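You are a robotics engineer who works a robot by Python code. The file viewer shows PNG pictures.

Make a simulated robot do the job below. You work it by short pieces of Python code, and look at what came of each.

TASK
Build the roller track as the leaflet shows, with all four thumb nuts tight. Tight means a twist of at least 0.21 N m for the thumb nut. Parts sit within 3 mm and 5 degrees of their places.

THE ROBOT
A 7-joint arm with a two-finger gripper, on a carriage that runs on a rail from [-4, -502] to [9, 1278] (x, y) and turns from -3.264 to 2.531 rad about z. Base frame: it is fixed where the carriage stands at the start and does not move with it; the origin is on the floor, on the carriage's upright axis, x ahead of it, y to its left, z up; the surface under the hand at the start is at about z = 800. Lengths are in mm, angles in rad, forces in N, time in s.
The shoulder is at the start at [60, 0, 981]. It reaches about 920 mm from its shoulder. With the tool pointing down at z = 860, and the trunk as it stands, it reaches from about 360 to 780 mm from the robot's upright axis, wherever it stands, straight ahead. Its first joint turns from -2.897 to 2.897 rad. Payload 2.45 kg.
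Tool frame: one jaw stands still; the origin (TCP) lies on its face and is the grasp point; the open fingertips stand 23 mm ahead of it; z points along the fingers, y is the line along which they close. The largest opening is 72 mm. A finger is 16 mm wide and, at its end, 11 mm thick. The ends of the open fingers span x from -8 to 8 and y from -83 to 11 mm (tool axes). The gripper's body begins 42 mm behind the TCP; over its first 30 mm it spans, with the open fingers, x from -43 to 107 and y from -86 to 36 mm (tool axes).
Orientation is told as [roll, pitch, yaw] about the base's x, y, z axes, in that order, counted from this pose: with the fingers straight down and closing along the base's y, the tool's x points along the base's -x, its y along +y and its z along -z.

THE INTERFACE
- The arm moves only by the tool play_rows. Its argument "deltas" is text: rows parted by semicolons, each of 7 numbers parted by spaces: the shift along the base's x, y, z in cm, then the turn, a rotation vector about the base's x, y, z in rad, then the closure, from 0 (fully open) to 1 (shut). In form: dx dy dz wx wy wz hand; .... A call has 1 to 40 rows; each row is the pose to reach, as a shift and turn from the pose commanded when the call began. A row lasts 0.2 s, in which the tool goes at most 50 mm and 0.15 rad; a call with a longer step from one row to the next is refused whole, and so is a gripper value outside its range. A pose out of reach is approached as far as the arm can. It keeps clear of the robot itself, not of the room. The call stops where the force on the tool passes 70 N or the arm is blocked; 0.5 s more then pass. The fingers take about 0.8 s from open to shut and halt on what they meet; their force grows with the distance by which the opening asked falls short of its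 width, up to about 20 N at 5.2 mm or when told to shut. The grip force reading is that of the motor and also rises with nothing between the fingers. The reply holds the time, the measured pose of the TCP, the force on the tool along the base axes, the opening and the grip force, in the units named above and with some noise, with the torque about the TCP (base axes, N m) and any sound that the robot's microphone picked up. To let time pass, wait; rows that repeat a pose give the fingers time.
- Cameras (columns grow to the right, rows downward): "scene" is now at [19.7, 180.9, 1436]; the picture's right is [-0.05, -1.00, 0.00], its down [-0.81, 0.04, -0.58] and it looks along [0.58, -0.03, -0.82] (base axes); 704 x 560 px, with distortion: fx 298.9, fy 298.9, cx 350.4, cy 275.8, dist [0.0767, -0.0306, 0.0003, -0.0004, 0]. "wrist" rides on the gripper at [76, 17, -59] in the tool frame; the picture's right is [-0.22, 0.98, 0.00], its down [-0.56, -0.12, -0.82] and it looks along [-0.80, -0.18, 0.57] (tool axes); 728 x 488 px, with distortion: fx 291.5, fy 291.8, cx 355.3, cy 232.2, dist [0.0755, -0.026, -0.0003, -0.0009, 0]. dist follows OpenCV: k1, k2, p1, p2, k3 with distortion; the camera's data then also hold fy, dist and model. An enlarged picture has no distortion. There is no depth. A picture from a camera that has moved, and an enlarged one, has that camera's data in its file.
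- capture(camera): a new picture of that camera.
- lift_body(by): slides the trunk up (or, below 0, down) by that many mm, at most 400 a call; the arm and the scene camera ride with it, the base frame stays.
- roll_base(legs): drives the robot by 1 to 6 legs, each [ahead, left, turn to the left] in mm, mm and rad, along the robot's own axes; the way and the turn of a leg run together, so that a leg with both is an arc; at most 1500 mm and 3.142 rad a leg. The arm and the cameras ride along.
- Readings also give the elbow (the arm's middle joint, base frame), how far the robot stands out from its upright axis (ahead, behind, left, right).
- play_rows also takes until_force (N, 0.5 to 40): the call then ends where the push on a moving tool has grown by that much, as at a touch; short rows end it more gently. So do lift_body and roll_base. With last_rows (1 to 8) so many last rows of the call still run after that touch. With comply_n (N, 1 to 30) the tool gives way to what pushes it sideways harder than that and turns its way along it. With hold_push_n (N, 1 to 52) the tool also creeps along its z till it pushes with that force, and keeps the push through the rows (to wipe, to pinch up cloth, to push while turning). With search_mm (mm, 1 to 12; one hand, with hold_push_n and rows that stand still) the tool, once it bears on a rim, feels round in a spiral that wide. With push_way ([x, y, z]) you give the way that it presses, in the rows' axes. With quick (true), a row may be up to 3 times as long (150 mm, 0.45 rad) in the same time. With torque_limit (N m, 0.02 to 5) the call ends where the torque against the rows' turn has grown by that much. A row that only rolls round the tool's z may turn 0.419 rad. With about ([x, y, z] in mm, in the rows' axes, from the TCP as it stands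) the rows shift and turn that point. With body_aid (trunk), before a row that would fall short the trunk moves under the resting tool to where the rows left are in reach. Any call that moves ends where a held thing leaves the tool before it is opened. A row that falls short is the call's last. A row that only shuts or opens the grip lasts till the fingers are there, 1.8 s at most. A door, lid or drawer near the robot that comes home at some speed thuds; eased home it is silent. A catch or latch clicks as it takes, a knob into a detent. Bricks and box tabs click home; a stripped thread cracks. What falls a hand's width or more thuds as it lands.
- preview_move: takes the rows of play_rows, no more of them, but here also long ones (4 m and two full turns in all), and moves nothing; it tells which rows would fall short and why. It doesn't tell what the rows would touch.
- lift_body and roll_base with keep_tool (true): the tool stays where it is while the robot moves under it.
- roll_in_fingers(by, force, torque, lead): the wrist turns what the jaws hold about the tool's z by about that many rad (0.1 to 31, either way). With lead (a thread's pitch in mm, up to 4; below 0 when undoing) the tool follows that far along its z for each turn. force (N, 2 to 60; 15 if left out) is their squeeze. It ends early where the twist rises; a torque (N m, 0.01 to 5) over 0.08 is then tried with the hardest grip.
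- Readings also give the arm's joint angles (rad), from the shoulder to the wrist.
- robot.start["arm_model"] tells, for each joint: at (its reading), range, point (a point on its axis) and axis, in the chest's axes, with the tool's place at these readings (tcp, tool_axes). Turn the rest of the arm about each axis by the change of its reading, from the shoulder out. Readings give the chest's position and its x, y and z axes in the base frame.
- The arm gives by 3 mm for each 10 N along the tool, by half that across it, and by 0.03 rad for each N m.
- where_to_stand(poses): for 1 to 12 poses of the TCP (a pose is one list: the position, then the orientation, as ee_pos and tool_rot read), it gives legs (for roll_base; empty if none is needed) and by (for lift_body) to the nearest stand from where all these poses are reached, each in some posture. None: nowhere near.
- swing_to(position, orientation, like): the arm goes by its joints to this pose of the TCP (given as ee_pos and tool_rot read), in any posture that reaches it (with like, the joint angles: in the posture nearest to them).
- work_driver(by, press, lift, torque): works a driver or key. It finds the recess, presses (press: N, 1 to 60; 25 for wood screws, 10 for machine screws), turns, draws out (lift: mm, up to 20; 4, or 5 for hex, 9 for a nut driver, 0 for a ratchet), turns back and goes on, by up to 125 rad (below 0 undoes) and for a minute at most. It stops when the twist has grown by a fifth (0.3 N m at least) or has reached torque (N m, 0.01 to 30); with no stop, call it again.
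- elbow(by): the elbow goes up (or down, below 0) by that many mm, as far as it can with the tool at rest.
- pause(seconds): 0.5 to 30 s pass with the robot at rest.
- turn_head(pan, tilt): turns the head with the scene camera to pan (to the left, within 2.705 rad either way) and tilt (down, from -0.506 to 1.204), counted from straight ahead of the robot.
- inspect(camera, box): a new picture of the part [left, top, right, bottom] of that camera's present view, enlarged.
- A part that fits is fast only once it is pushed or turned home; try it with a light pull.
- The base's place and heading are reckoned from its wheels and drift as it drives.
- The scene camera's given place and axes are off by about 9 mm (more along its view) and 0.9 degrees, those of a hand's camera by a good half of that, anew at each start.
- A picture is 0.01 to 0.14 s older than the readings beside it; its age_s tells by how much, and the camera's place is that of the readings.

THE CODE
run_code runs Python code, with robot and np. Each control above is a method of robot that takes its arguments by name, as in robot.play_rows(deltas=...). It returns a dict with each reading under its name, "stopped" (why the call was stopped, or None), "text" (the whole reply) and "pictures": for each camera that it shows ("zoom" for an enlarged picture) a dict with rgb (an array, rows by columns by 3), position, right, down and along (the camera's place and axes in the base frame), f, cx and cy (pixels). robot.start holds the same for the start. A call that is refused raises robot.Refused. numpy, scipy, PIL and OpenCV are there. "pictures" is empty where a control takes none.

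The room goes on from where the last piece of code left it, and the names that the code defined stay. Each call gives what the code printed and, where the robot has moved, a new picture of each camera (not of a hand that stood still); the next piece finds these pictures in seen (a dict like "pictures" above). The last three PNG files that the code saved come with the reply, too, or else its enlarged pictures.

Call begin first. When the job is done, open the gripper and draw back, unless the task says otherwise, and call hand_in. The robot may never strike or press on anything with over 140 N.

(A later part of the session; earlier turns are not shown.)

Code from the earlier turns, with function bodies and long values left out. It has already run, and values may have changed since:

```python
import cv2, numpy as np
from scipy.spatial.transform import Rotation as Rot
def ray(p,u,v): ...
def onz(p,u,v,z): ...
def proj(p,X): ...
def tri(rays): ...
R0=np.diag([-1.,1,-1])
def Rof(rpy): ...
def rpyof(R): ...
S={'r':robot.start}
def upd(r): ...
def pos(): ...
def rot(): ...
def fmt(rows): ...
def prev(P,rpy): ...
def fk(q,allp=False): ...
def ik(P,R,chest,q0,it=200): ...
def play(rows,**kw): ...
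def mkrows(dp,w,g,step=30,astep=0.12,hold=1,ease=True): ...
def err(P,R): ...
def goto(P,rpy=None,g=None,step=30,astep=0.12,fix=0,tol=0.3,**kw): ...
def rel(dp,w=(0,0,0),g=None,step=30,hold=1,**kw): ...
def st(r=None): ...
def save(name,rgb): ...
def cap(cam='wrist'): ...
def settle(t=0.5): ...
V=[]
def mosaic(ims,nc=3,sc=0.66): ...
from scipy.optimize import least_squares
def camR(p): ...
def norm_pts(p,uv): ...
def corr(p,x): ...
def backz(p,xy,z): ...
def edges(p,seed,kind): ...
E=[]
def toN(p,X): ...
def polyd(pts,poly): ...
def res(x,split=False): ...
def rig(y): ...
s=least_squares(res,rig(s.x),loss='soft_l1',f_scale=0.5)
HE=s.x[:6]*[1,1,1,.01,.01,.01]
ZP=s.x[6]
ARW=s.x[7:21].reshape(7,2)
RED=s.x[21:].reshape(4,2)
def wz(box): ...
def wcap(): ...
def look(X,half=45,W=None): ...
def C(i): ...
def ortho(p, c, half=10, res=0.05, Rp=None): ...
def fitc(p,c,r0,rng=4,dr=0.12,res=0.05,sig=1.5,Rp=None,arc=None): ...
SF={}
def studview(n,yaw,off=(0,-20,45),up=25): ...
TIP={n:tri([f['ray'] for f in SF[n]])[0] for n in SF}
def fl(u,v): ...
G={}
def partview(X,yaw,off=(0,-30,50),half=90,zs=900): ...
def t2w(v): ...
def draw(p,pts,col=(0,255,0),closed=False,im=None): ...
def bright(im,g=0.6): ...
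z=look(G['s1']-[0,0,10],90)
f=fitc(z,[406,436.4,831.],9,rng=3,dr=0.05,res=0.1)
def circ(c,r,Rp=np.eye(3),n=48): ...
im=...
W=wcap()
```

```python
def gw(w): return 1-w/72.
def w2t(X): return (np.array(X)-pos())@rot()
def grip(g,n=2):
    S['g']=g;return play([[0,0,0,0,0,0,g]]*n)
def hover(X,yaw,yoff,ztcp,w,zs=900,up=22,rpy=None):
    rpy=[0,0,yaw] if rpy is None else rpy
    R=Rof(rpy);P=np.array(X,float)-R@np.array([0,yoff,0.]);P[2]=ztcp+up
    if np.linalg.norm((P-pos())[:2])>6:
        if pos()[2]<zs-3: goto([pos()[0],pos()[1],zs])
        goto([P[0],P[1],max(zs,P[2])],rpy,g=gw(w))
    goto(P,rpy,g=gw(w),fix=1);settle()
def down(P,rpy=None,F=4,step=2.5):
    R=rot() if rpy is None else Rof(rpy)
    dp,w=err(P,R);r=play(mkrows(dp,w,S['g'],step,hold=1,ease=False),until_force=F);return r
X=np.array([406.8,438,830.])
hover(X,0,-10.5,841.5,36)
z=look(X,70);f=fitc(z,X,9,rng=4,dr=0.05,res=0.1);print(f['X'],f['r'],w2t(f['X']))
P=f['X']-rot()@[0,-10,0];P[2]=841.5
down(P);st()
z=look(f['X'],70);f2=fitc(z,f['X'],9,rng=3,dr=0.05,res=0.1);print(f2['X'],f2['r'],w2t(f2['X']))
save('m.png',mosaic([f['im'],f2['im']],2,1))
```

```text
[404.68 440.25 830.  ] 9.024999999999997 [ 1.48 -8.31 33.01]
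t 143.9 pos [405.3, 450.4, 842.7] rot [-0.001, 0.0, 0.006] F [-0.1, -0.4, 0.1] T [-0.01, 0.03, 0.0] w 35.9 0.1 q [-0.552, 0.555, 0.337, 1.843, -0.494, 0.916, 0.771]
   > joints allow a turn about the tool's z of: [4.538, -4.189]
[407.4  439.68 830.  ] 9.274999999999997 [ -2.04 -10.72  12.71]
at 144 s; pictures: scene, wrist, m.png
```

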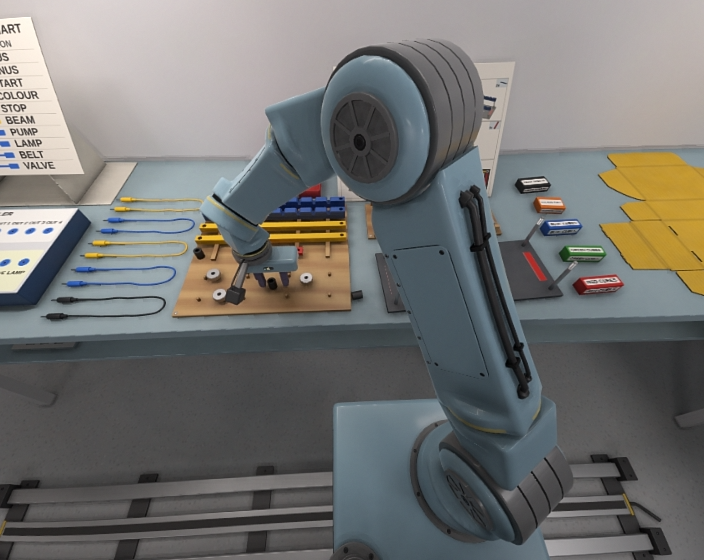

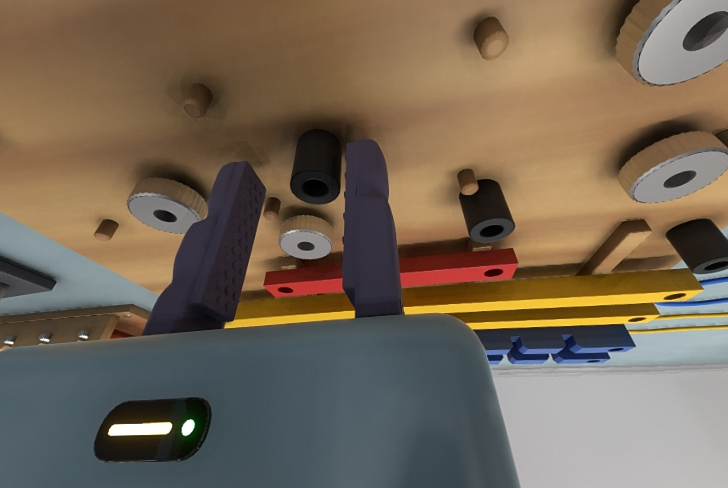

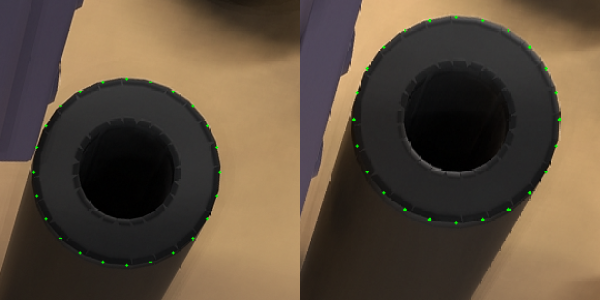

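```python
def scaled(p,f,r):
    o=np.array(p['position']);return o+(f['X']-o)*r/f['r']
for i in range(2):
    settle();st()
    z=look(f['X'],70);f2=fitc(z,f['X'],9,rng=4,dr=0.06,res=0.1);print(f2['X'],f2['r'],w2t(f2['X']),scaled(z,f2,9.0),z['position'])
print(SF['FL'][0].keys())
```

```text
t 144.4 pos [405.2, 450.4, 842.8] rot [-0.001, 0.0, 0.006] F [0.3, -0.3, -0.7] T [0.0, -0.04, -0.01] w 35.9 0.0 q [-0.552, 0.555, 0.337, 1.843, -0.492, 0.916, 0.771]
   > mean force: [0.08, 0.03, 0.03]
[407.48 439.62 830.  ] 9.284999999999995 [ -2.21 -10.78  12.81] [405.2  440.63 832.34] [333.49 472.43 906.25]
t 144.9 pos [405.2, 450.4, 842.9] rot [-0.001, 0.0, 0.006] F [-0.1, -0.6, -0.2] T [-0.01, 0.02, 0.01] w 35.9 0.1 q [-0.552, 0.555, 0.337, 1.843, -0.492, 0.916, 0.771]
   > mean force: [-0.44, 0.37, -0.11]
[407.43 439.75 830.  ] 9.284999999999995 [ -2.16 -10.65  12.91] [405.16 440.76 832.34] [333.49 472.53 906.25]
dict_keys(['X', 'r', 'ray', 'im', 'score', 'q'])
at 145 s; pictures: scene, wrist, 221_zoom.png, 224_zoom.png
```

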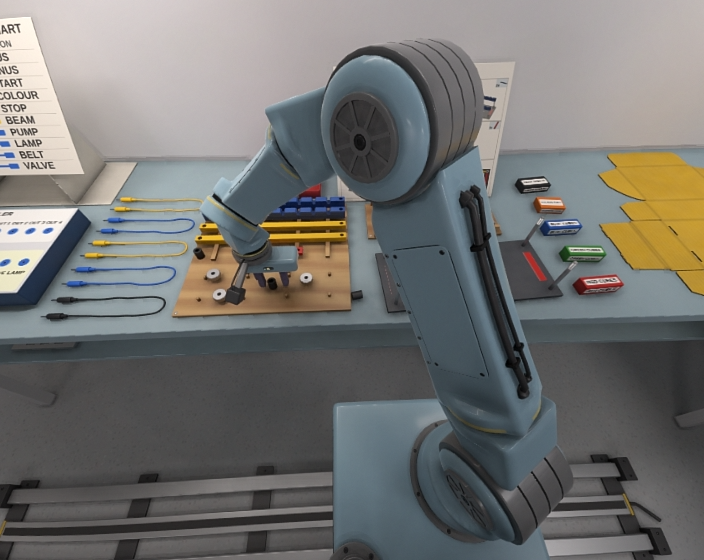

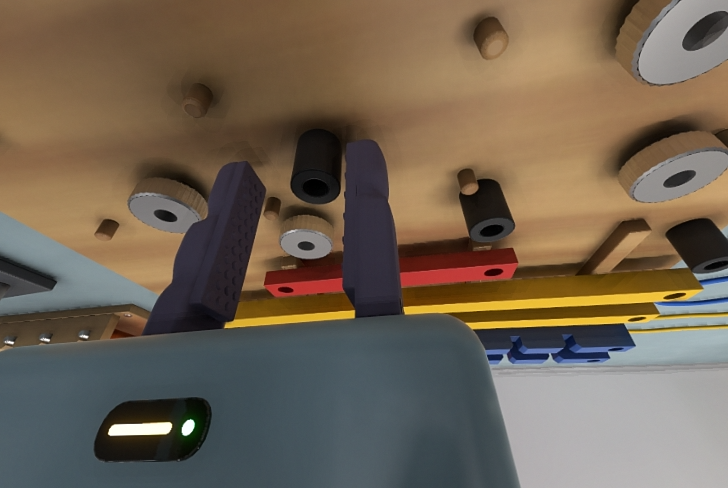

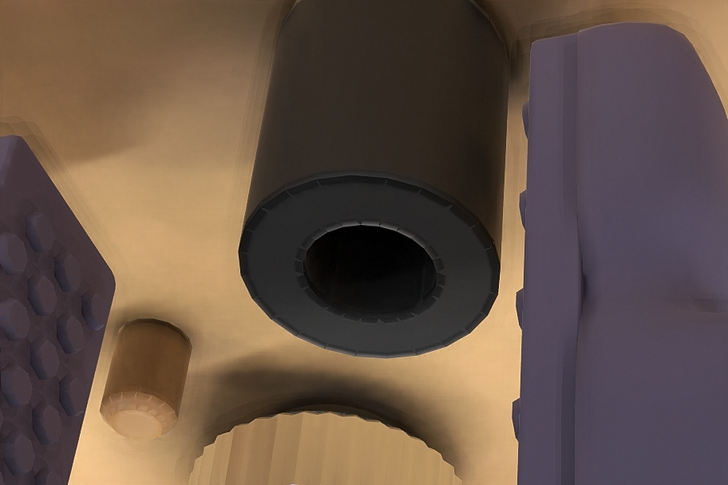

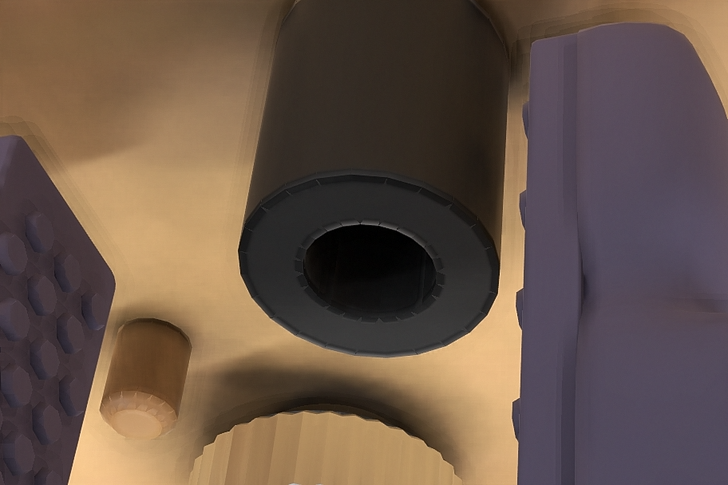

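```python
grip(1.0);st()
rel([0,0,20],step=7);rel([0,0,70]);settle();st()
def inhand(c,r,rng=3,dr=0.06,res=0.05,half=60):
    X=t2w(c)[0];z=look(X,half);Rp=rot()@R0
    f=fitc(z,X,r,rng=rng,dr=dr,res=res,Rp=Rp);f['t']=w2t(f['X']);f['z']=z;return f
f=inhand([0,-9,12],4.7);print(f['t'],f['r'])
g=inhand([0,-9,12],9.1,res=0.1);print(g['t'],g['r'])
save('m.png',mosaic([bright(f['im']),bright(g['im'])],2,1));save('a.png',bright(f['z']['rgb']))
```

```text
t 145.8 pos [405.2, 450.4, 842.9] rot [-0.001, 0.0, 0.006] F [0.5, 0.4, 0.6] T [-0.01, -0.02, -0.02] w 16.0 19.5 q [-0.552, 0.555, 0.337, 1.843, -0.492, 0.916, 0.771]
   > mean force: [-0.04, -0.09, -0.06]
   > joints allow a turn about the tool's z of: [4.538, -4.189]
t 149.0 pos [404.8, 451.2, 933.7] rot [-0.001, -0.002, 0.006] F [0.5, 0.2, 0.0] T [-0.01, 0.0, 0.03] w 16.0 19.6 q [-0.534, 0.433, 0.361, 1.728, -0.504, 1.19, 0.625]
   > mean force: [0.3, -0.28, 0.44]
[-2.87 -8.45 12.  ] 4.418
[ 0.1  -5.85 12.  ] 9.003999999999996
at 149 s; pictures: scene, wrist, m.png, a.png
```

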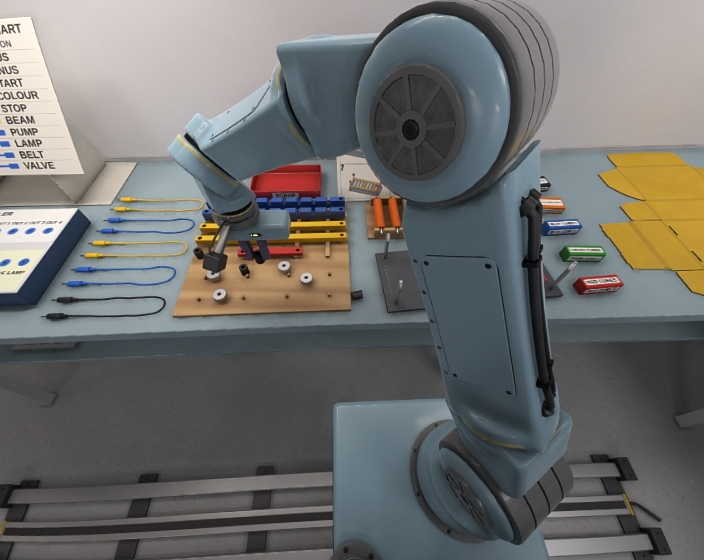

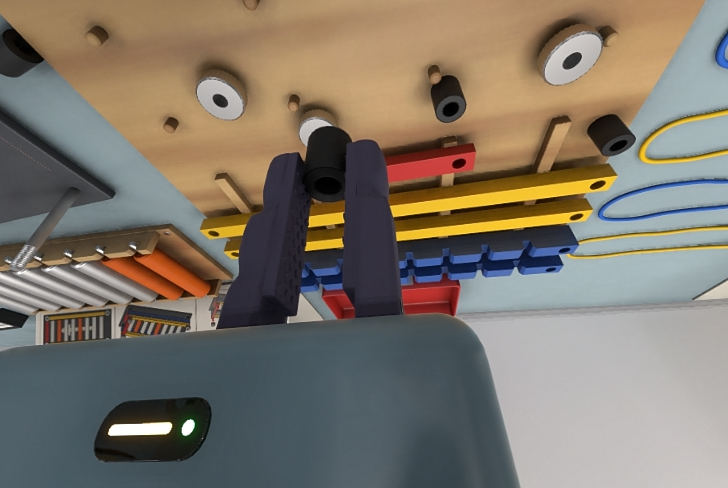

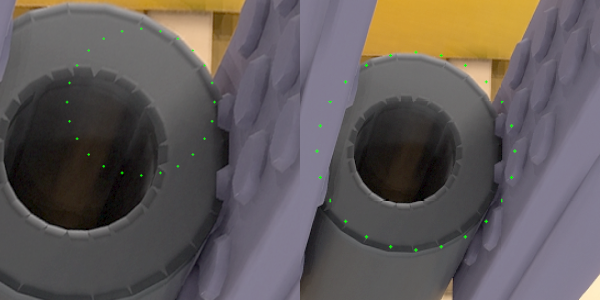

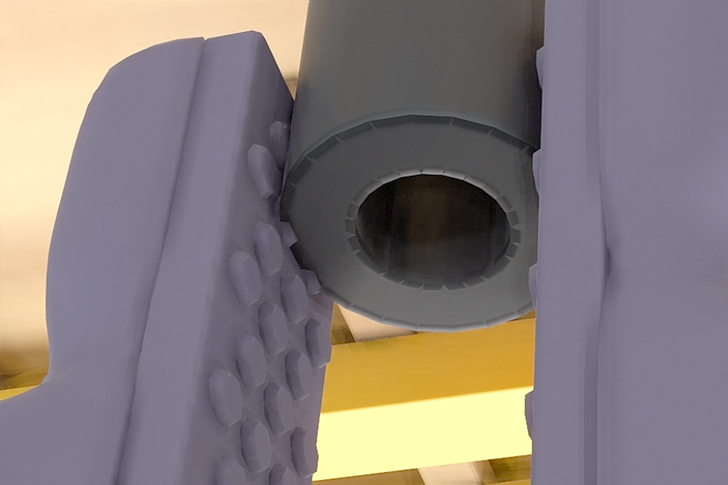

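```python
f=inhand([0,-5,12],4.7);print(f['t'],f['r']);save('m.png',bright(f['im']))
# joint refit; each view gets its own small pose error
Rc_t=rot().T@camR(wcap()); pc_t=rot().T@(wcap()['position']-pos()); print(pc_t)
SD=[]
for i,n in enumerate(['FL','NL','NR','FR']):
    for f,yaw in zip(SF[n],{'FL':[0,1.5,-1.5],'NL':[-1.5,0,1.5],'NR':[1.3,0,-1.5],'FR':[-1.5,0,1.4]}[n]):
        o,d=f['ray'];Rv=Rof([0,0,yaw]);SD.append((i,o,f['X']-o,f['r'],Rv))
def res2(x):
    dx=x[:6];out=[]
    zp=x[6];A=np.c_[x[7:21].reshape(7,2),np.full(7,zp)];B=np.c_[x[21:29].reshape(4,2),np.full(4,zp)]
    T=x[29:41].reshape(4,3);rt=x[41];k=42
    for p,(ew,er) in zip(V,E):
        q=corr(p,HE);Rv=Rof(p['rpy']);e=x[k:k+6];k+=6
        Rq=Rot.from_rotvec(e[3:]*1e-3).as_matrix()@Rv@Rot.from_rotvec(dx[3:]*1e-3).as_matrix()@Rv.T@camR(q)
        q['position']=q['position']+Rv@dx[:3]+e[:3];q['right'],q['down'],q['along']=Rq.T
        out.append(polyd(ew[::4],toN(q,A))*291/0.5)
        if len(er): out.append(polyd(er[::4],toN(q,B))*291/0.5)
        out.append(e/[.7,.7,.5,2,2,2.5])
    for i,o,d,r,Rv in SD:
        X=o+Rv@dx[:3]+Rv@Rot.from_rotvec(dx[3:]*1e-3).as_matrix()@Rv.T@d*rt/r
        out.append((X-T[i])/0.8)
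    return np.concatenate(out)
x0=np.r_[np.zeros(6),ZP,ARW.ravel(),RED.ravel(),np.array([TIP[n] for n in ['FL','NL','NR','FR']]).ravel(),3.08,np.zeros(72)]
s2=least_squares(res2,x0,loss='soft_l1',f_scale=2,max_nfev=25)
cov=np.linalg.inv(s2.jac.T@s2.jac)
print(s2.x[:7],np.sqrt(np.diag(cov))[:7]);print(s2.x[29:42]);print(s2.x[42:].reshape(12,6));print(res2(s2.x)[-36:].reshape(12,3)*.8)
```

```text
[ 0.19 -4.86 12.  ] 4.6305
[ 71.75  22.7  -62.31]
[ -0.9   -3.61   0.57  -2.21   1.08 -20.37 809.16] [0.83 0.66 1.46 1.33 1.29 4.71 1.29]
[ 475.76  188.18  889.25  352.71  178.77  889.21  375.56 -150.49  898.3   498.79 -142.3   899.65    2.99]
[[ 0.21 -0.07  1.27 -0.44 -1.4  -1.84]
 [ 0.27  0.54 -0.17 -0.15 -0.38  0.42]
 [ 0.12 -0.49  0.02 -0.49 -0.26 -0.48]
 [-0.57  0.2  -0.28 -0.15  0.71  0.94]
 [-0.28 -0.32  0.23  0.04 -0.06  0.77]
 [ 0.08  0.27 -0.25  0.54  0.11  1.05]
 [-0.5   0.3  -0.21  0.48  0.66 -0.22]
 [ 0.5  -0.68 -0.68  0.3   0.27 -0.17]
 [-0.44  0.    0.23 -1.69  0.38 -0.13]
 [-0.15 -0.24 -0.18  1.1   0.01 -0.3 ]
 [ 0.35  0.92  0.32 -0.06 -0.3  -0.57]
 [ 0.38 -0.35  0.06 -0.09 -0.74  0.2 ]]
[[-0.08  1.05  0.03]
 [-0.12 -0.74 -0.01]
 [ 0.2  -0.21 -0.02]
 [-0.36  0.09  0.01]
 [ 0.45 -0.08  0.39]
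 [-0.08 -0.   -0.4 ]
 [ 0.74  0.02  0.15]
 [ 0.17  0.51 -0.33]
 [-0.99 -0.54  0.18]
 [ 0.25  0.3  -1.24]
 [ 0.1  -0.08  0.16]
 [-0.35 -0.22  0.95]]
at 149 s; pictures: m.png
```

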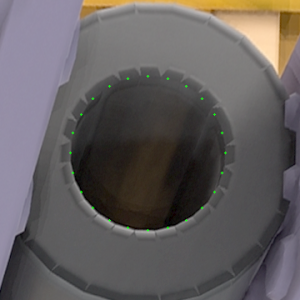

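```python
for p in V:
    R=Rof(p['rpy']);print(R.T@(p['position']-p['tcp']), Rot.from_matrix(R.T@camR(p)@ (Rof(V[0]['rpy']).T@camR(V[0])).T).as_rotvec()*1000)
for i in range(3):
    settle();p=cap();R=Rof(p['rpy']);print(R.T@(p['position']-p['tcp']), Rot.from_matrix(R.T@camR(p)@ (Rof(V[0]['rpy']).T@camR(V[0])).T).as_rotvec()*1000)
```

```text
[ 75.44  18.26 -56.66] [0. 0. 0.]
[ 74.76  17.32 -59.68] [ 0.78 -0.88  3.04]
[ 74.87  16.64 -58.35] [ 0.81 -0.1   1.08]
[ 76.85  14.57 -59.86] [ 0.37 -0.62  2.62]
[ 74.65  15.18 -58.83] [ 0.06 -0.53  0.7 ]
[ 75.19  17.73 -58.39] [-0.86 -1.05  0.58]
[ 74.39  16.83 -57.88] [ 0.12 -2.79  1.51]
[ 76.45  17.56 -59.79] [ 1.56 -2.52  2.06]
[ 75.85  19.04 -56.95] [-1.37 -1.38  0.7 ]
[ 77.96  18.03 -59.16] [ 3.08 -1.03  3.32]
[ 76.83  15.96 -57.81] [-0.91 -2.4   0.3 ]
[ 76.46  17.13 -58.24] [ 2.1  -2.36  2.38]
[ 75.79  18.2  -58.32] [ 1.33 -1.69  1.16]
[ 75.79  18.2  -58.22] [ 1.24 -1.74  1.19]
[ 75.79  18.2  -58.22] [ 1.24 -1.74  1.19]
at 151 s; pictures: scene, wrist
```

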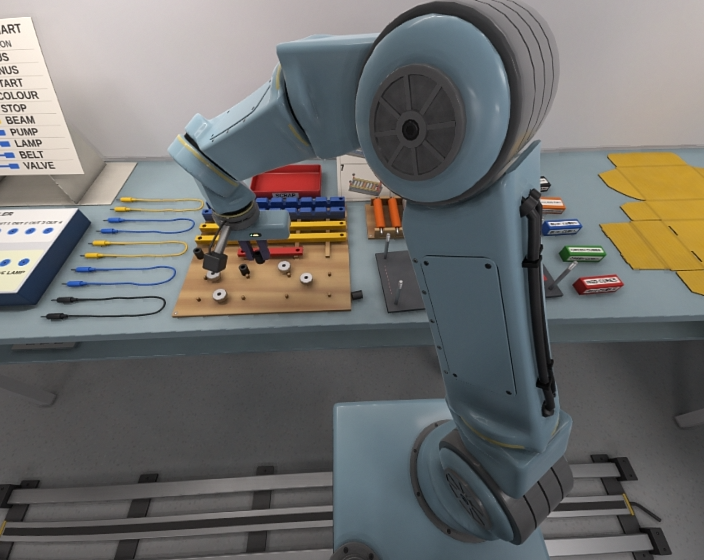

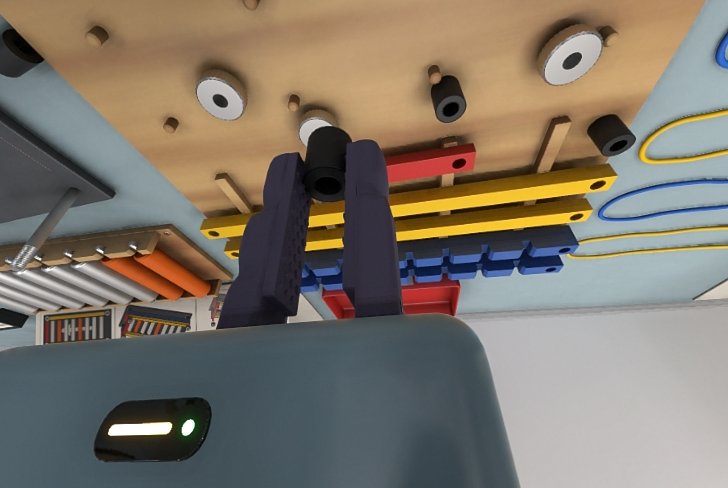

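```python
pm=np.mean([Rof(p['rpy']).T@(p['position']-p['tcp']) for p in V],0)
Rm=Rot.from_matrix([Rof(p['rpy']).T@camR(p) for p in V]).mean().as_matrix()
print(pm,Rm)
def mix(p,a,b):
    q=dict(p);R=Rof(p['rpy']);q['position']=a*p['position']+(1-a)*(p['tcp']+R@pm)
    Rr=R@Rm;Rq=Rot.from_rotvec(b*Rot.from_matrix(camR(p)@Rr.T).as_rotvec()).as_matrix()@Rr
    q['right'],q['down'],q['along']=Rq.T;return q
def res3(x,a,b,split=False):
    out=[]
    A=np.c_[x[7:21].reshape(7,2),np.full(7,x[6])];B=np.c_[x[21:29].reshape(4,2),np.full(4,x[6])]
    for p,(ew,er) in zip(V,E):
        q=corr(mix(p,a,b),x[:6]*[1,1,1,.01,.01,.01]);o=[polyd(ew[::2],toN(q,A))*291]
        if len(er): o.append(polyd(er[::2],toN(q,B))*291)
        out.append(np.concatenate(o))
    return out if split else np.concatenate(out)
for a,b in [(1,1),(0,0),(0,1),(1,0)]:
    t=least_squares(res3,s.x,args=(a,b),loss='soft_l1',f_scale=0.5,max_nfev=30)
    print(a,b,round(t.cost,1),t.x[:7],[round(float(np.sqrt((o**2).mean())),2) for o in res3(t.x,a,b,True)])
t=least_squares(lambda x:res3(x[:29],x[29],x[30]),np.r_[s.x,.5,.5],loss='soft_l1',f_scale=0.5,max_nfev=30);print(t.cost,t.x[:7],t.x[29:])
```

```text
[ 75.81  17.02 -58.47] [[-0.22 -0.56 -0.8 ]
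 [ 0.98 -0.13 -0.18]
 [-0.   -0.82  0.57]]
1 1 433.6 [  5.3    4.79   0.12   0.52  -1.42   0.47 808.27] [1.54, 0.26, 0.39, 0.74, 0.59, 0.31, 0.42, 0.38, 0.62, 0.49, 0.61, 0.51]
0 0 340.1 [  0.03   4.6    2.61   0.63   1.    -0.73 808.93] [0.34, 0.79, 0.99, 0.47, 0.21, 0.68, 0.35, 0.66, 0.7, 0.29, 0.18, 0.75]
0 1 327.3 [  1.62   4.15   1.58   0.46   0.32  -0.81 808.29] [0.2, 0.69, 1.04, 0.39, 0.35, 0.43, 0.54, 0.6, 0.48, 0.43, 0.42, 0.8]
1 0 402.8 [  4.86   4.7    0.87   0.57  -1.27   0.65 808.21] [0.97, 0.17, 0.53, 0.39, 0.82, 0.69, 0.21, 0.53, 0.26, 1.18, 0.58, 0.26]
214.5942140078772 [  2.43   4.51   1.57   0.55  -0.09  -0.29 808.45] [0.36 0.45]
at 151 s; pictures: none, as the robot has not moved
```

```python
za=robot.inspect(camera='wrist',box=[270,120,450,240])['pictures']['zoom'];zb=robot.inspect(camera='wrist',box=[70,150,250,270])['pictures']['zoom']
FP=np.r_[norm_pts(za,[[311,93]]),norm_pts(zb,[[357,102],[461,209]])]
VM=[mix(p,.45,.45) for p in V]
def res4(x):
    h=x[:6]*[1,1,1,.01,.01,.01];out=[]
    zp=x[6];A=np.c_[x[7:21].reshape(7,2),np.full(7,zp)];B=np.c_[x[21:29].reshape(4,2),np.full(4,zp)]
    T=x[29:41].reshape(4,3);rt=x[41];de=x[42];k=43
    for p,(ew,er) in zip(VM,E):
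        q=corr(p,h);e=x[k:k+6];k+=6
        Rq=Rot.from_rotvec(e[3:]*1e-3).as_matrix()@camR(q)
        q['position']=q['position']+e[:3];q['right'],q['down'],q['along']=Rq.T
        out.append(polyd(ew[::4],toN(q,A))*291/0.5)
        if len(er): out.append(polyd(er[::4],toN(q,B))*291/0.5)
        out.append(e/[.6,.6,.6,1.5,1.5,1.5])
    for i,o,d,r,Rv in SD:
        Rc=Rv@Rm
        X=o+Rc@(h[:3]-HE[:3])+Rc@Rot.from_rotvec(h[3:]).as_matrix()@Rot.from_rotvec(HE[3:]).as_matrix().T@Rc.T@d*rt/r
        out.append((X-T[i])/0.9)
    ct=corr(dict(position=pm,right=Rm[:,0],down=Rm[:,1],along=Rm[:,2]),h)
    out.append(((toN(ct,np.array([[8,de,23],[8,-72-de,23],[-8,-72-de,23]]))-FP)*120/0.5).ravel())
    out.append([(de-1)/0.7,(zp-808.2)/0.7])
    return np.concatenate(out)
x0=np.r_[2.4,4.5,1.5,.55,-.1,-.3,s2.x[6:42],1,np.zeros(72)]
s4=least_squares(res4,x0,loss='soft_l1',f_scale=2,max_nfev=25)
cov=np.linalg.inv(s4.jac.T@s4.jac)
print(s4.x[:7],np.sqrt(np.diag(cov))[:7]);print(s4.x[29:43]);print(res4(s4.x)[-8:])
HE0=HE.copy();HE=s4.x[:6]*[1,1,1,.01,.01,.01]
CT=corr(dict(position=pm,right=Rm[:,0],down=Rm[:,1],along=Rm[:,2]),HE);PC=CT['position'];RC=camR(CT);print(PC,RC)
TIP=dict(zip(['FL','NL','NR','FR'],s4.x[29:41].reshape(4,3)));RT=s4.x[41]
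def finish(p):
    # world pose: mean of both sources; 'T' is the same picture in the tool frame
    p=dict(p);p['tcp']=pos();p['rpy']=np.array(S['r']['tool_rot'])
    q=corr(mix(p,.45,.45),HE);q['R']=camR(q)@RC.T;q['tcp']=q['position']-q['R']@PC
    t={k:p[k] for k in ('rgb','f','cx','cy','fy','dist') if k in p};t['position']=PC;t['right'],t['down'],t['along']=RC.T;q['T']=t
    return q
def wz(box): return finish(robot.inspect(camera='wrist',box=[int(b) for b in box])['pictures']['zoom'])
def wcap(): return finish(robot.capture(camera='wrist')['pictures']['wrist'])
WT=wcap()['T']
def lookt(c,half=45):
    u,v=proj(WT,c)[0];h=half*488/728
    u=np.clip(u,half,728-half);v=np.clip(v,h,488-h)
    return wz([u-half,v-h,u+half,v+h])
def look(X,half=45): return lookt(w2t(X),half)
def pw2t(p,X): return (np.array(X)-p['tcp'])@p['R']
def inhand(c,r,rng=3,dr=0.06,res=0.05,half=60,arc=None):
    z=lookt(c,half);f=fitc(z['T'],c,r,rng=rng,dr=dr,res=res,Rp=R0,arc=arc);f['z']=z;return f
f=inhand([0,-7,12],4.7);print(f['X'],f['r']);save('m.png',bright(f['im']))
```

```text
[  1.66   4.89   2.04   0.69   0.42  -0.55 808.7 ] [0.44 0.37 0.77 0.12 0.27 0.24 0.49]
[ 475.73  188.13  888.78  352.68  178.69  888.75  375.51 -150.57  897.83  498.75 -142.38  899.17    2.99    0.82]
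[-0.16 -0.23 -0.74  0.05  0.44  0.25 -0.26  0.72]
[ 71.08  17.66 -61.31] [[-0.21 -0.57 -0.8 ]
 [ 0.98 -0.12 -0.17]
 [ 0.   -0.82  0.58]]
[ 0.03 -7.79 12.  ] 4.555499999999999
at 151 s; pictures: m.png
```

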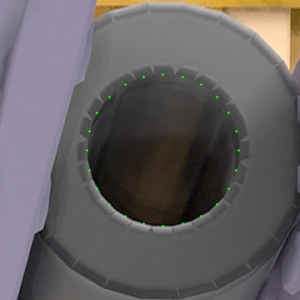

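```python
def tipt(n,r=3.0,rng=5,guess=None):
    c=w2t(TIP[n]) if guess is None else guess
    z=lookt(c,50);c=pw2t(z,TIP[n]) if guess is None else guess
    f=fitc(z['T'],c,r,rng=rng,dr=0.05,Rp=R0);f['S']=scaled(z['T'],f,r);f['z']=z;return f
H=np.array([0.,-7.8,34.5])
goto([pos()[0],pos()[1],960]);goto(TIP['FL']-R0@(H+[0,0,23]),[0,0,0]);settle();st()
for d in [(0,0,0),(2,0,0),(-2,0,0),(0,2,0),(0,-2,0),(0,0,-3),(0,0,3),(0,0,20),(0,0,-20)]:
    if any(d): rel(d);settle()
    f=tipt('FL');print(d,pos(),f['z']['tcp'],f['X'],f['S'],round(f['r'],3))
save('m.png',f['im'])
```

```text
t 154.3 pos [477.0, 194.5, 946.7] rot [-0.007, 0.001, -0.005] F [0.5, -0.8, -0.8] T [0.01, 0.03, 0.04] w 16.0 20.1 q [-0.045, 0.264, 0.223, 1.927, -0.386, 1.126, 0.003]
   > mean force: [-0.09, 0.33, 0.13]
(0, 0, 0) [477.  194.5 946.7] [477.23 195.28 947.18] [ 2.41 -8.78 58.45] [ 1.54 -9.11 59.96] 2.962
(2, 0, 0) [479.9 194.7 945.5] [479.89 195.22 945.99] [ 5.13 -8.42 57.27] [ 3.72 -8.97 59.79] 2.938
(-2, 0, 0) [477.9 195.1 944.7] [477.89 195.15 945.31] [ 2.86 -7.61 56.58] [ 1.71 -8.04 58.58] 2.95
(0, 2, 0) [477.8 195.7 945.8] [477.64 196.34 945.74] [ 2.75 -9.71 57.02] [  1.59 -10.18  59.02] 2.95
(0, -2, 0) [476.8 193.5 946.8] [476.84 194.07 946.07] [ 2.41 -7.79 57.34] [ 1.54 -8.11 58.84] 2.962
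(0, 0, -3) [476.6 194.4 942.8] [476.93 194.88 943.54] [ 2.37 -7.78 54.8 ] [ 1.5  -8.11 56.27] 2.962
(0, 0, 3) [477.7 195.3 944.8] [477.86 195.58 945.34] [ 2.55 -7.72 56.62] [ 1.68 -8.05 58.11] 2.962
(0, 0, 20) [477.4 194.3 966.1] [477.26 194.89 966.03] [ 2.04 -7.61 77.3 ] [ 1.17 -7.93 79.06] 2.962
(0, 0, -20) [477.5 193.3 946.1] [477.75 194.32 946.07] [ 2.44 -7.22 57.33] [ 1.57 -7.54 58.84] 2.962
at 163 s; pictures: scene, wrist, m.png
```

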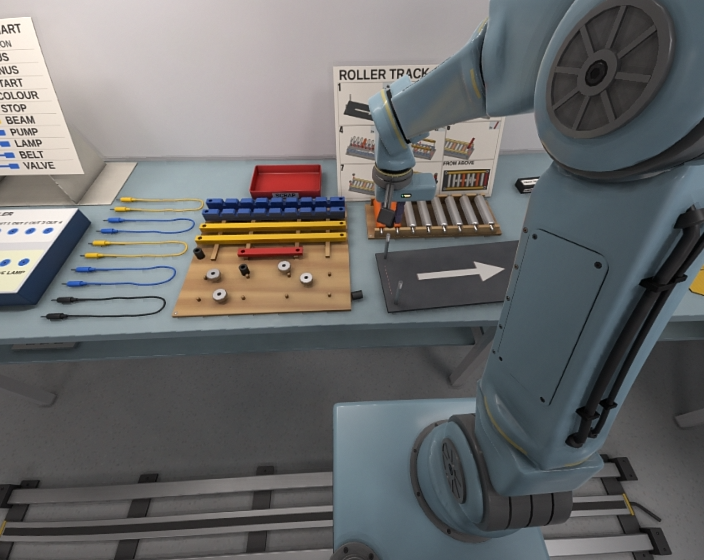

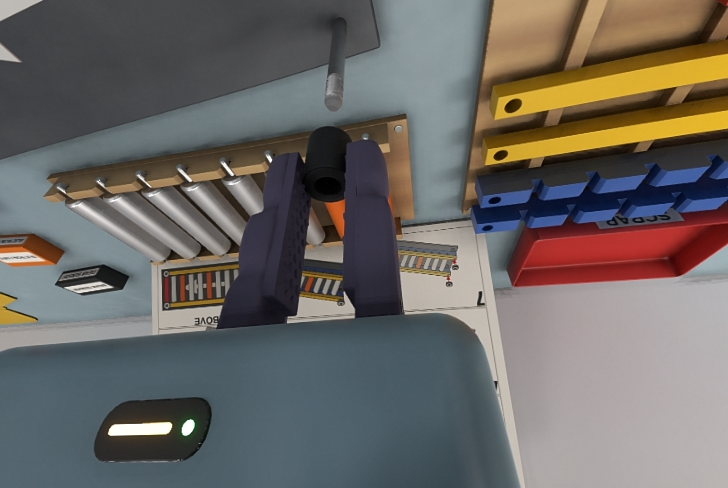

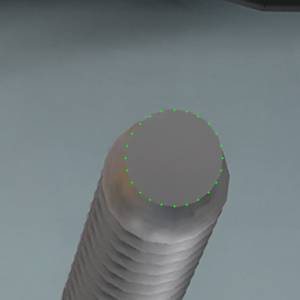

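```python
S['c']=np.array([477.6,194.6,946.0]);S['cR']=rot()
def sync(k=0.3):
    r=S['r'];P=np.array(r['ee_pos'],float);R=Rof(r['tool_rot'])
    w=Rot.from_matrix(R@S['cR'].T).as_rotvec()
    if np.linalg.norm(P-S['c'])>4 or np.linalg.norm(w)>0.025: k=1
    S['c']=S['c']+k*(P-S['c']);S['cR']=Rot.from_rotvec(k*w).as_matrix()@S['cR']
def pos(): return S['c'].copy()
def rot(): return S['cR'].copy()
def rpos(): return np.array(S['r']['ee_pos'],float)
def play(rows,**kw):
    r=upd(robot.play_rows(deltas=fmt(rows),**kw))
    if r['stopped']: print('STOPPED:',r['stopped'][:150])
    if r['stopped'] or any(k in kw for k in('comply_n','hold_push_n','about')): sync(1)
    else:
        S['c']=S['c']+np.array(rows[-1][:3])*10;S['cR']=Rot.from_rotvec(rows[-1][3:6]).as_matrix()@S['cR']
        if np.linalg.norm(rows[-1][:6])>0: sync()
    return r
def finish(p):
    p=dict(p);p['tcp']=pos();p['rpy']=rpyof(rot())
    q=corr(mix(p,.3,.3),HE);q['R']=camR(q)@RC.T;q['tcp']=q['position']-q['R']@PC
    t={k:p[k] for k in ('rgb','f','cx','cy','fy','dist') if k in p};t['position']=PC;t['right'],t['down'],t['along']=RC.T;q['T']=t
    return q
def mf(t=0.6):
    r=settle(t);return np.array(r['mean force']) if 'mean force' in r else r['text']
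def align(n,H,it=2,ws=0.35):
    for i in range(it):
        settle();f=tipt(n);t=(1-ws)*f['X']+ws*f['S'];d=f['z']['R']@(t-H)
        print('tip',f['X'],f['S'],'move',d)
        if np.linalg.norm(d[:2])<0.3: break
        rel([d[0],d[1],0])
    return -d[2],f
goto(pos(),[0,0,0])
gap,f=align('FL',H)
rel([0,0,-(gap-5)],step=10);st()
r=rel([0,0,-18],step=1.5,until_force=3);print(mf());st()
```

```text
tip [ 2.35 -7.55 57.49] [ 1.77 -7.77 58.49] move [ -2.13   0.19 -23.34]
tip [ 0.59 -8.58 57.1 ] [-0.3  -8.91 58.6 ] move [ -0.26  -0.88 -23.13]
t 166.0 pos [475.1, 193.0, 927.2] rot [0.002, -0.001, -0.003] F [0.4, 0.1, -0.1] T [0.01, 0.04, 0.04] w 16.0 19.8 q [0.003, 0.283, 0.274, 1.972, -0.379, 1.051, 0.04]
   > joints allow a turn about the tool's z of: [5.236, -3.665]
[-0.38  1.06 -0.21]
t 169.7 pos [475.1, 192.6, 908.9] rot [0.003, 0.0, 0.005] F [0.1, 0.6, 0.0] T [0.0, 0.0, 0.0] w 16.0 19.3 q [0.0, 0.309, 0.271, 1.998, -0.368, 0.988, 0.059]
   > mean force: [-0.38, 1.06, -0.21]
at 170 s; pictures: scene, wrist, 281_zoom.png, 284_zoom.png
```

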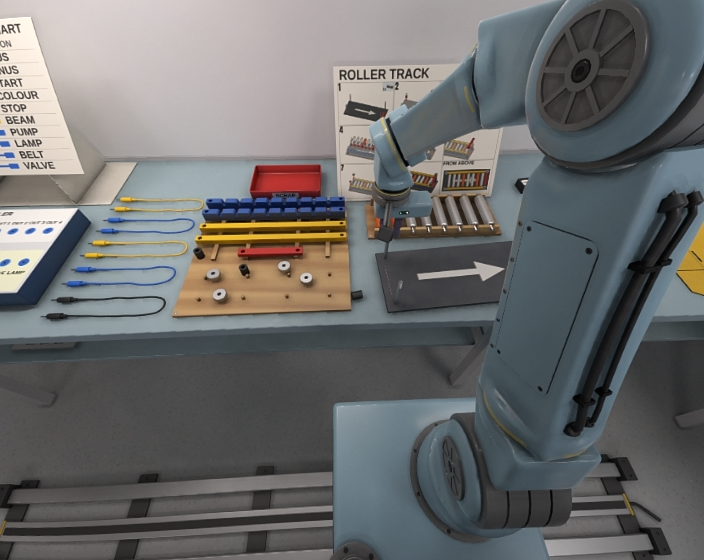

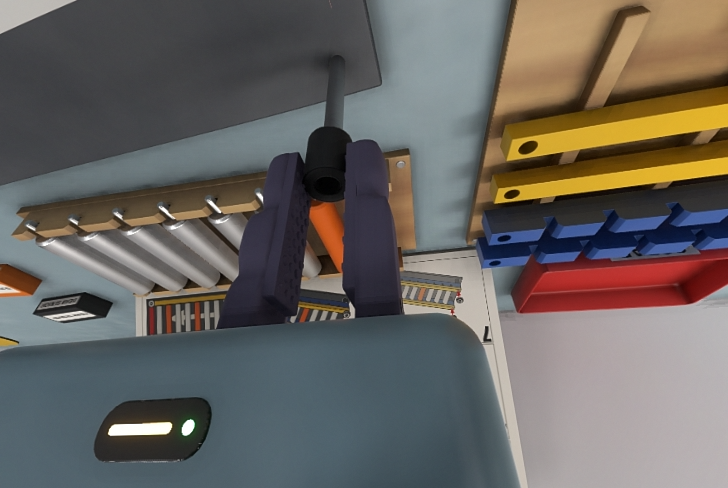

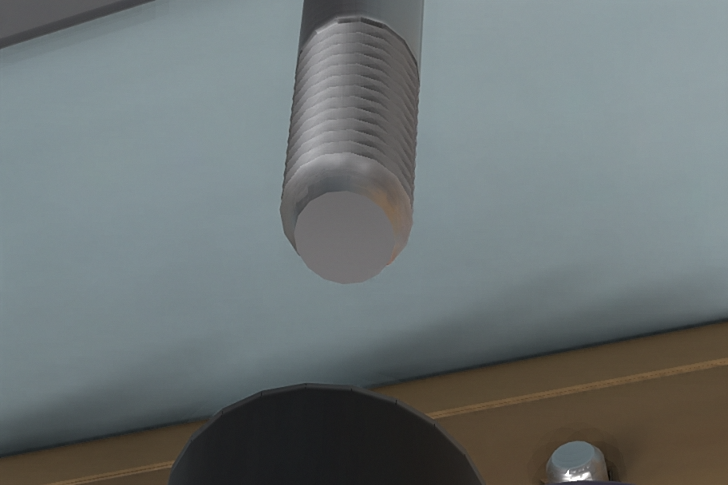

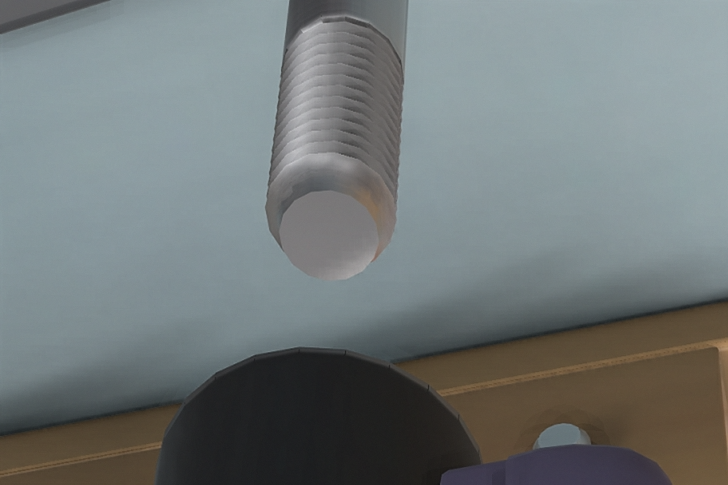

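```python
rel([0,0.6,0])
r=rel([0,0,-(pos()[2]-851.5)],step=3,until_force=4);print(mf());st()
z=lookt([0,-8,10],90);save('a.png',bright(z['rgb']))
grip(gw(34));rel([0,2,0]);rel([0,0,85],step=15);st()
```

```text
STOPPED: stopped in row 5: the force on the tool changed by as much as was asked; the commanded pose now lies on the row's line, as far along as the tool got
[ 0.01  0.02 -0.12]
t 172.3 pos [475.0, 193.9, 904.4] rot [0.003, 0.0, 0.005] F [0.0, -0.2, 0.5] T [0.02, 0.02, 0.03] w 16.0 20.3 q [-0.003, 0.316, 0.269, 2.004, -0.368, 0.976, 0.066]
   > mean force: [0.01, 0.02, -0.12]
t 175.6 pos [474.6, 196.1, 990.4] rot [0.002, -0.001, 0.006] F [0.9, 0.7, -0.2] T [0.03, -0.05, 0.01] w 34.2 0.0 q [0.005, 0.213, 0.278, 1.854, -0.419, 1.274, -0.066]
   > joints allow a turn about the tool's z of: [3.142, -3.491]
at 176 s; pictures: scene, wrist, a.png
```

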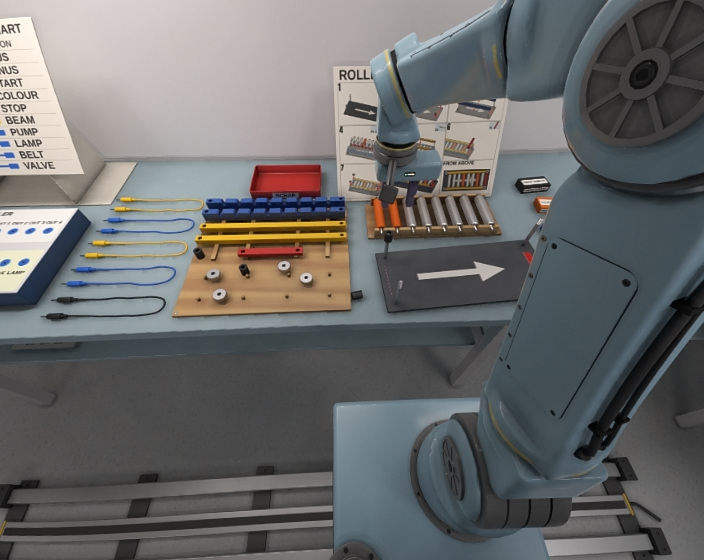

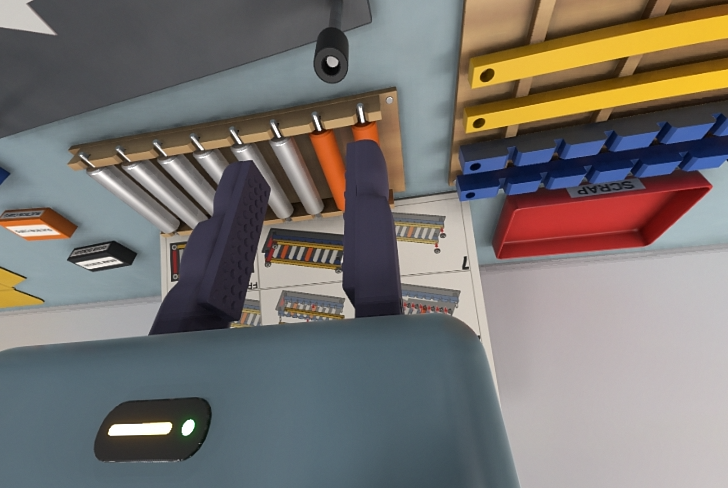

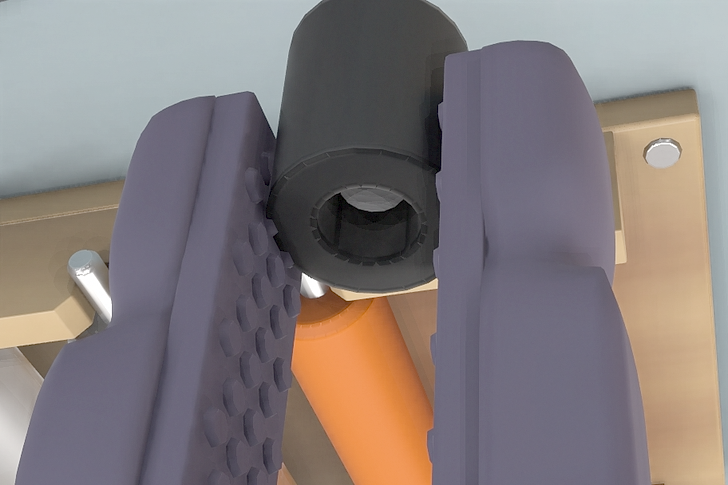

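```python
goto([475.7,200,935],[0,0,0],g=gw(50));settle();st()
z=look([475.7,188.1,880],70);save('a.png',bright(z['rgb'])[::-1,::-1])
c=pw2t(z,[475.7,188.1,892]);f=fitc(z['T'],c,4.6,rng=3,Rp=R0,dr=.08);print(f['X'],f['r'])
c=pw2t(z,[475.7,188.1,888.8]);print(c)
save('m.png',bright(f['im']))
r=robot.inspect(camera='scene',box=[365,220,415,265]);save('b.png',bright(r['pictures']['zoom']['rgb']))
```

```text
t 177.0 pos [477.5, 199.0, 935.1] rot [0.003, -0.002, -0.003] F [-0.2, -0.9, -0.8] T [0.0, -0.01, -0.01] w 49.9 0.0 q [-0.014, 0.279, 0.269, 1.95, -0.382, 1.082, 0.037]
   > mean force: [0.09, -0.04, 0.18]
[  0.52 -14.58  43.38] 4.606999999999998
[  0.56 -11.97  46.58]
at 177 s; pictures: scene, wrist, a.png, m.png, b.png
```

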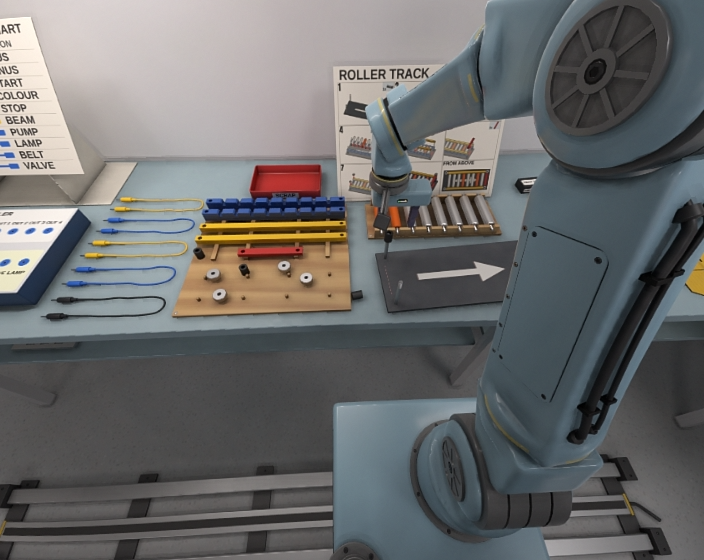

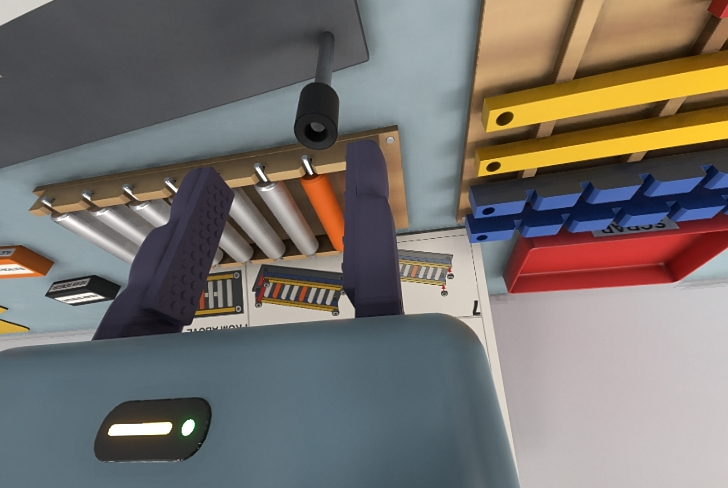

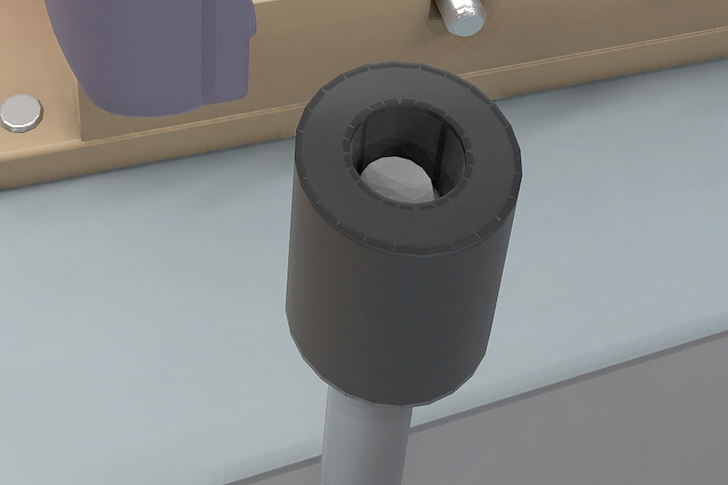

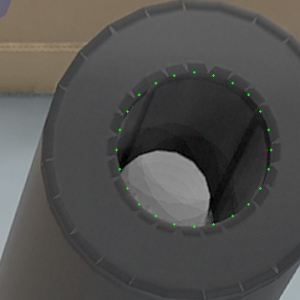

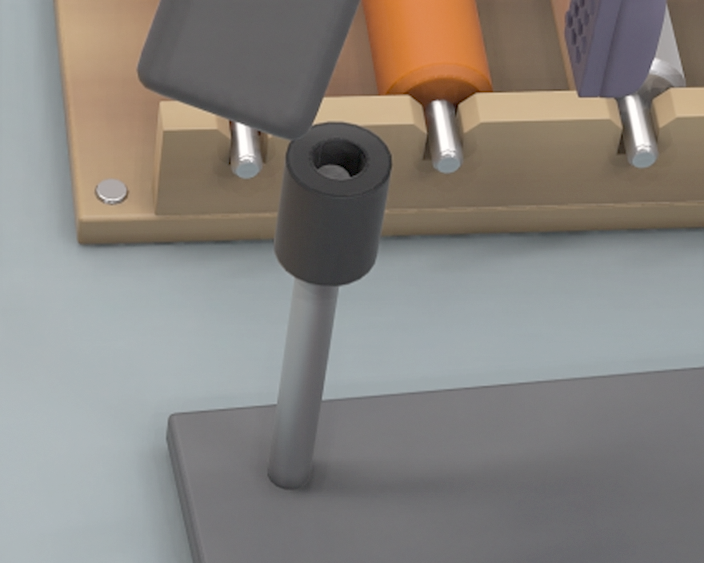

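```python
d=rot()@(np.array([1.0,-13.4,43.4])-[0,-8.5,12.5]);print(d)
rel([d[0],d[1],0],g=gw(34));rel([0,0,d[2]],step=3,until_force=4);settle();st()
z=lookt([0,-8,25],90);save('a.png',bright(z['rgb']))
f=inhand([0,-9,12.5],4.6);print(f['X'],f['r'])
grip(1.0);print(mf());st()
z=lookt([0,-8,25],90);save('b.png',bright(z['rgb']))
f=inhand([0,-8,12.5],4.6);print(f['X'],f['r'])
```

```text
[ -0.99  -4.87 -30.9 ]
t 181.0 pos [473.8, 196.2, 905.1] rot [0.003, -0.002, -0.003] F [-0.5, 0.1, -0.2] T [0.02, -0.03, 0.02] w 34.0 0.1 q [-0.016, 0.314, 0.258, 2.004, -0.365, 0.974, 0.075]
   > mean force: [0.31, -0.24, -0.27]
[ -0.95 -10.1   12.5 ] 4.586499999999999
[ 0.21 -1.26 -0.38]
t 182.6 pos [473.8, 195.8, 905.1] rot [0.001, -0.002, -0.003] F [0.9, -1.0, -0.1] T [-0.05, 0.02, -0.03] w 15.9 19.7 q [-0.016, 0.314, 0.258, 2.004, -0.365, 0.974, 0.077]
   > mean force: [0.21, -1.26, -0.38]
[-0.94 -8.14 12.5 ] 4.573999999999999
at 183 s; pictures: scene, wrist, a.png, b.png
```

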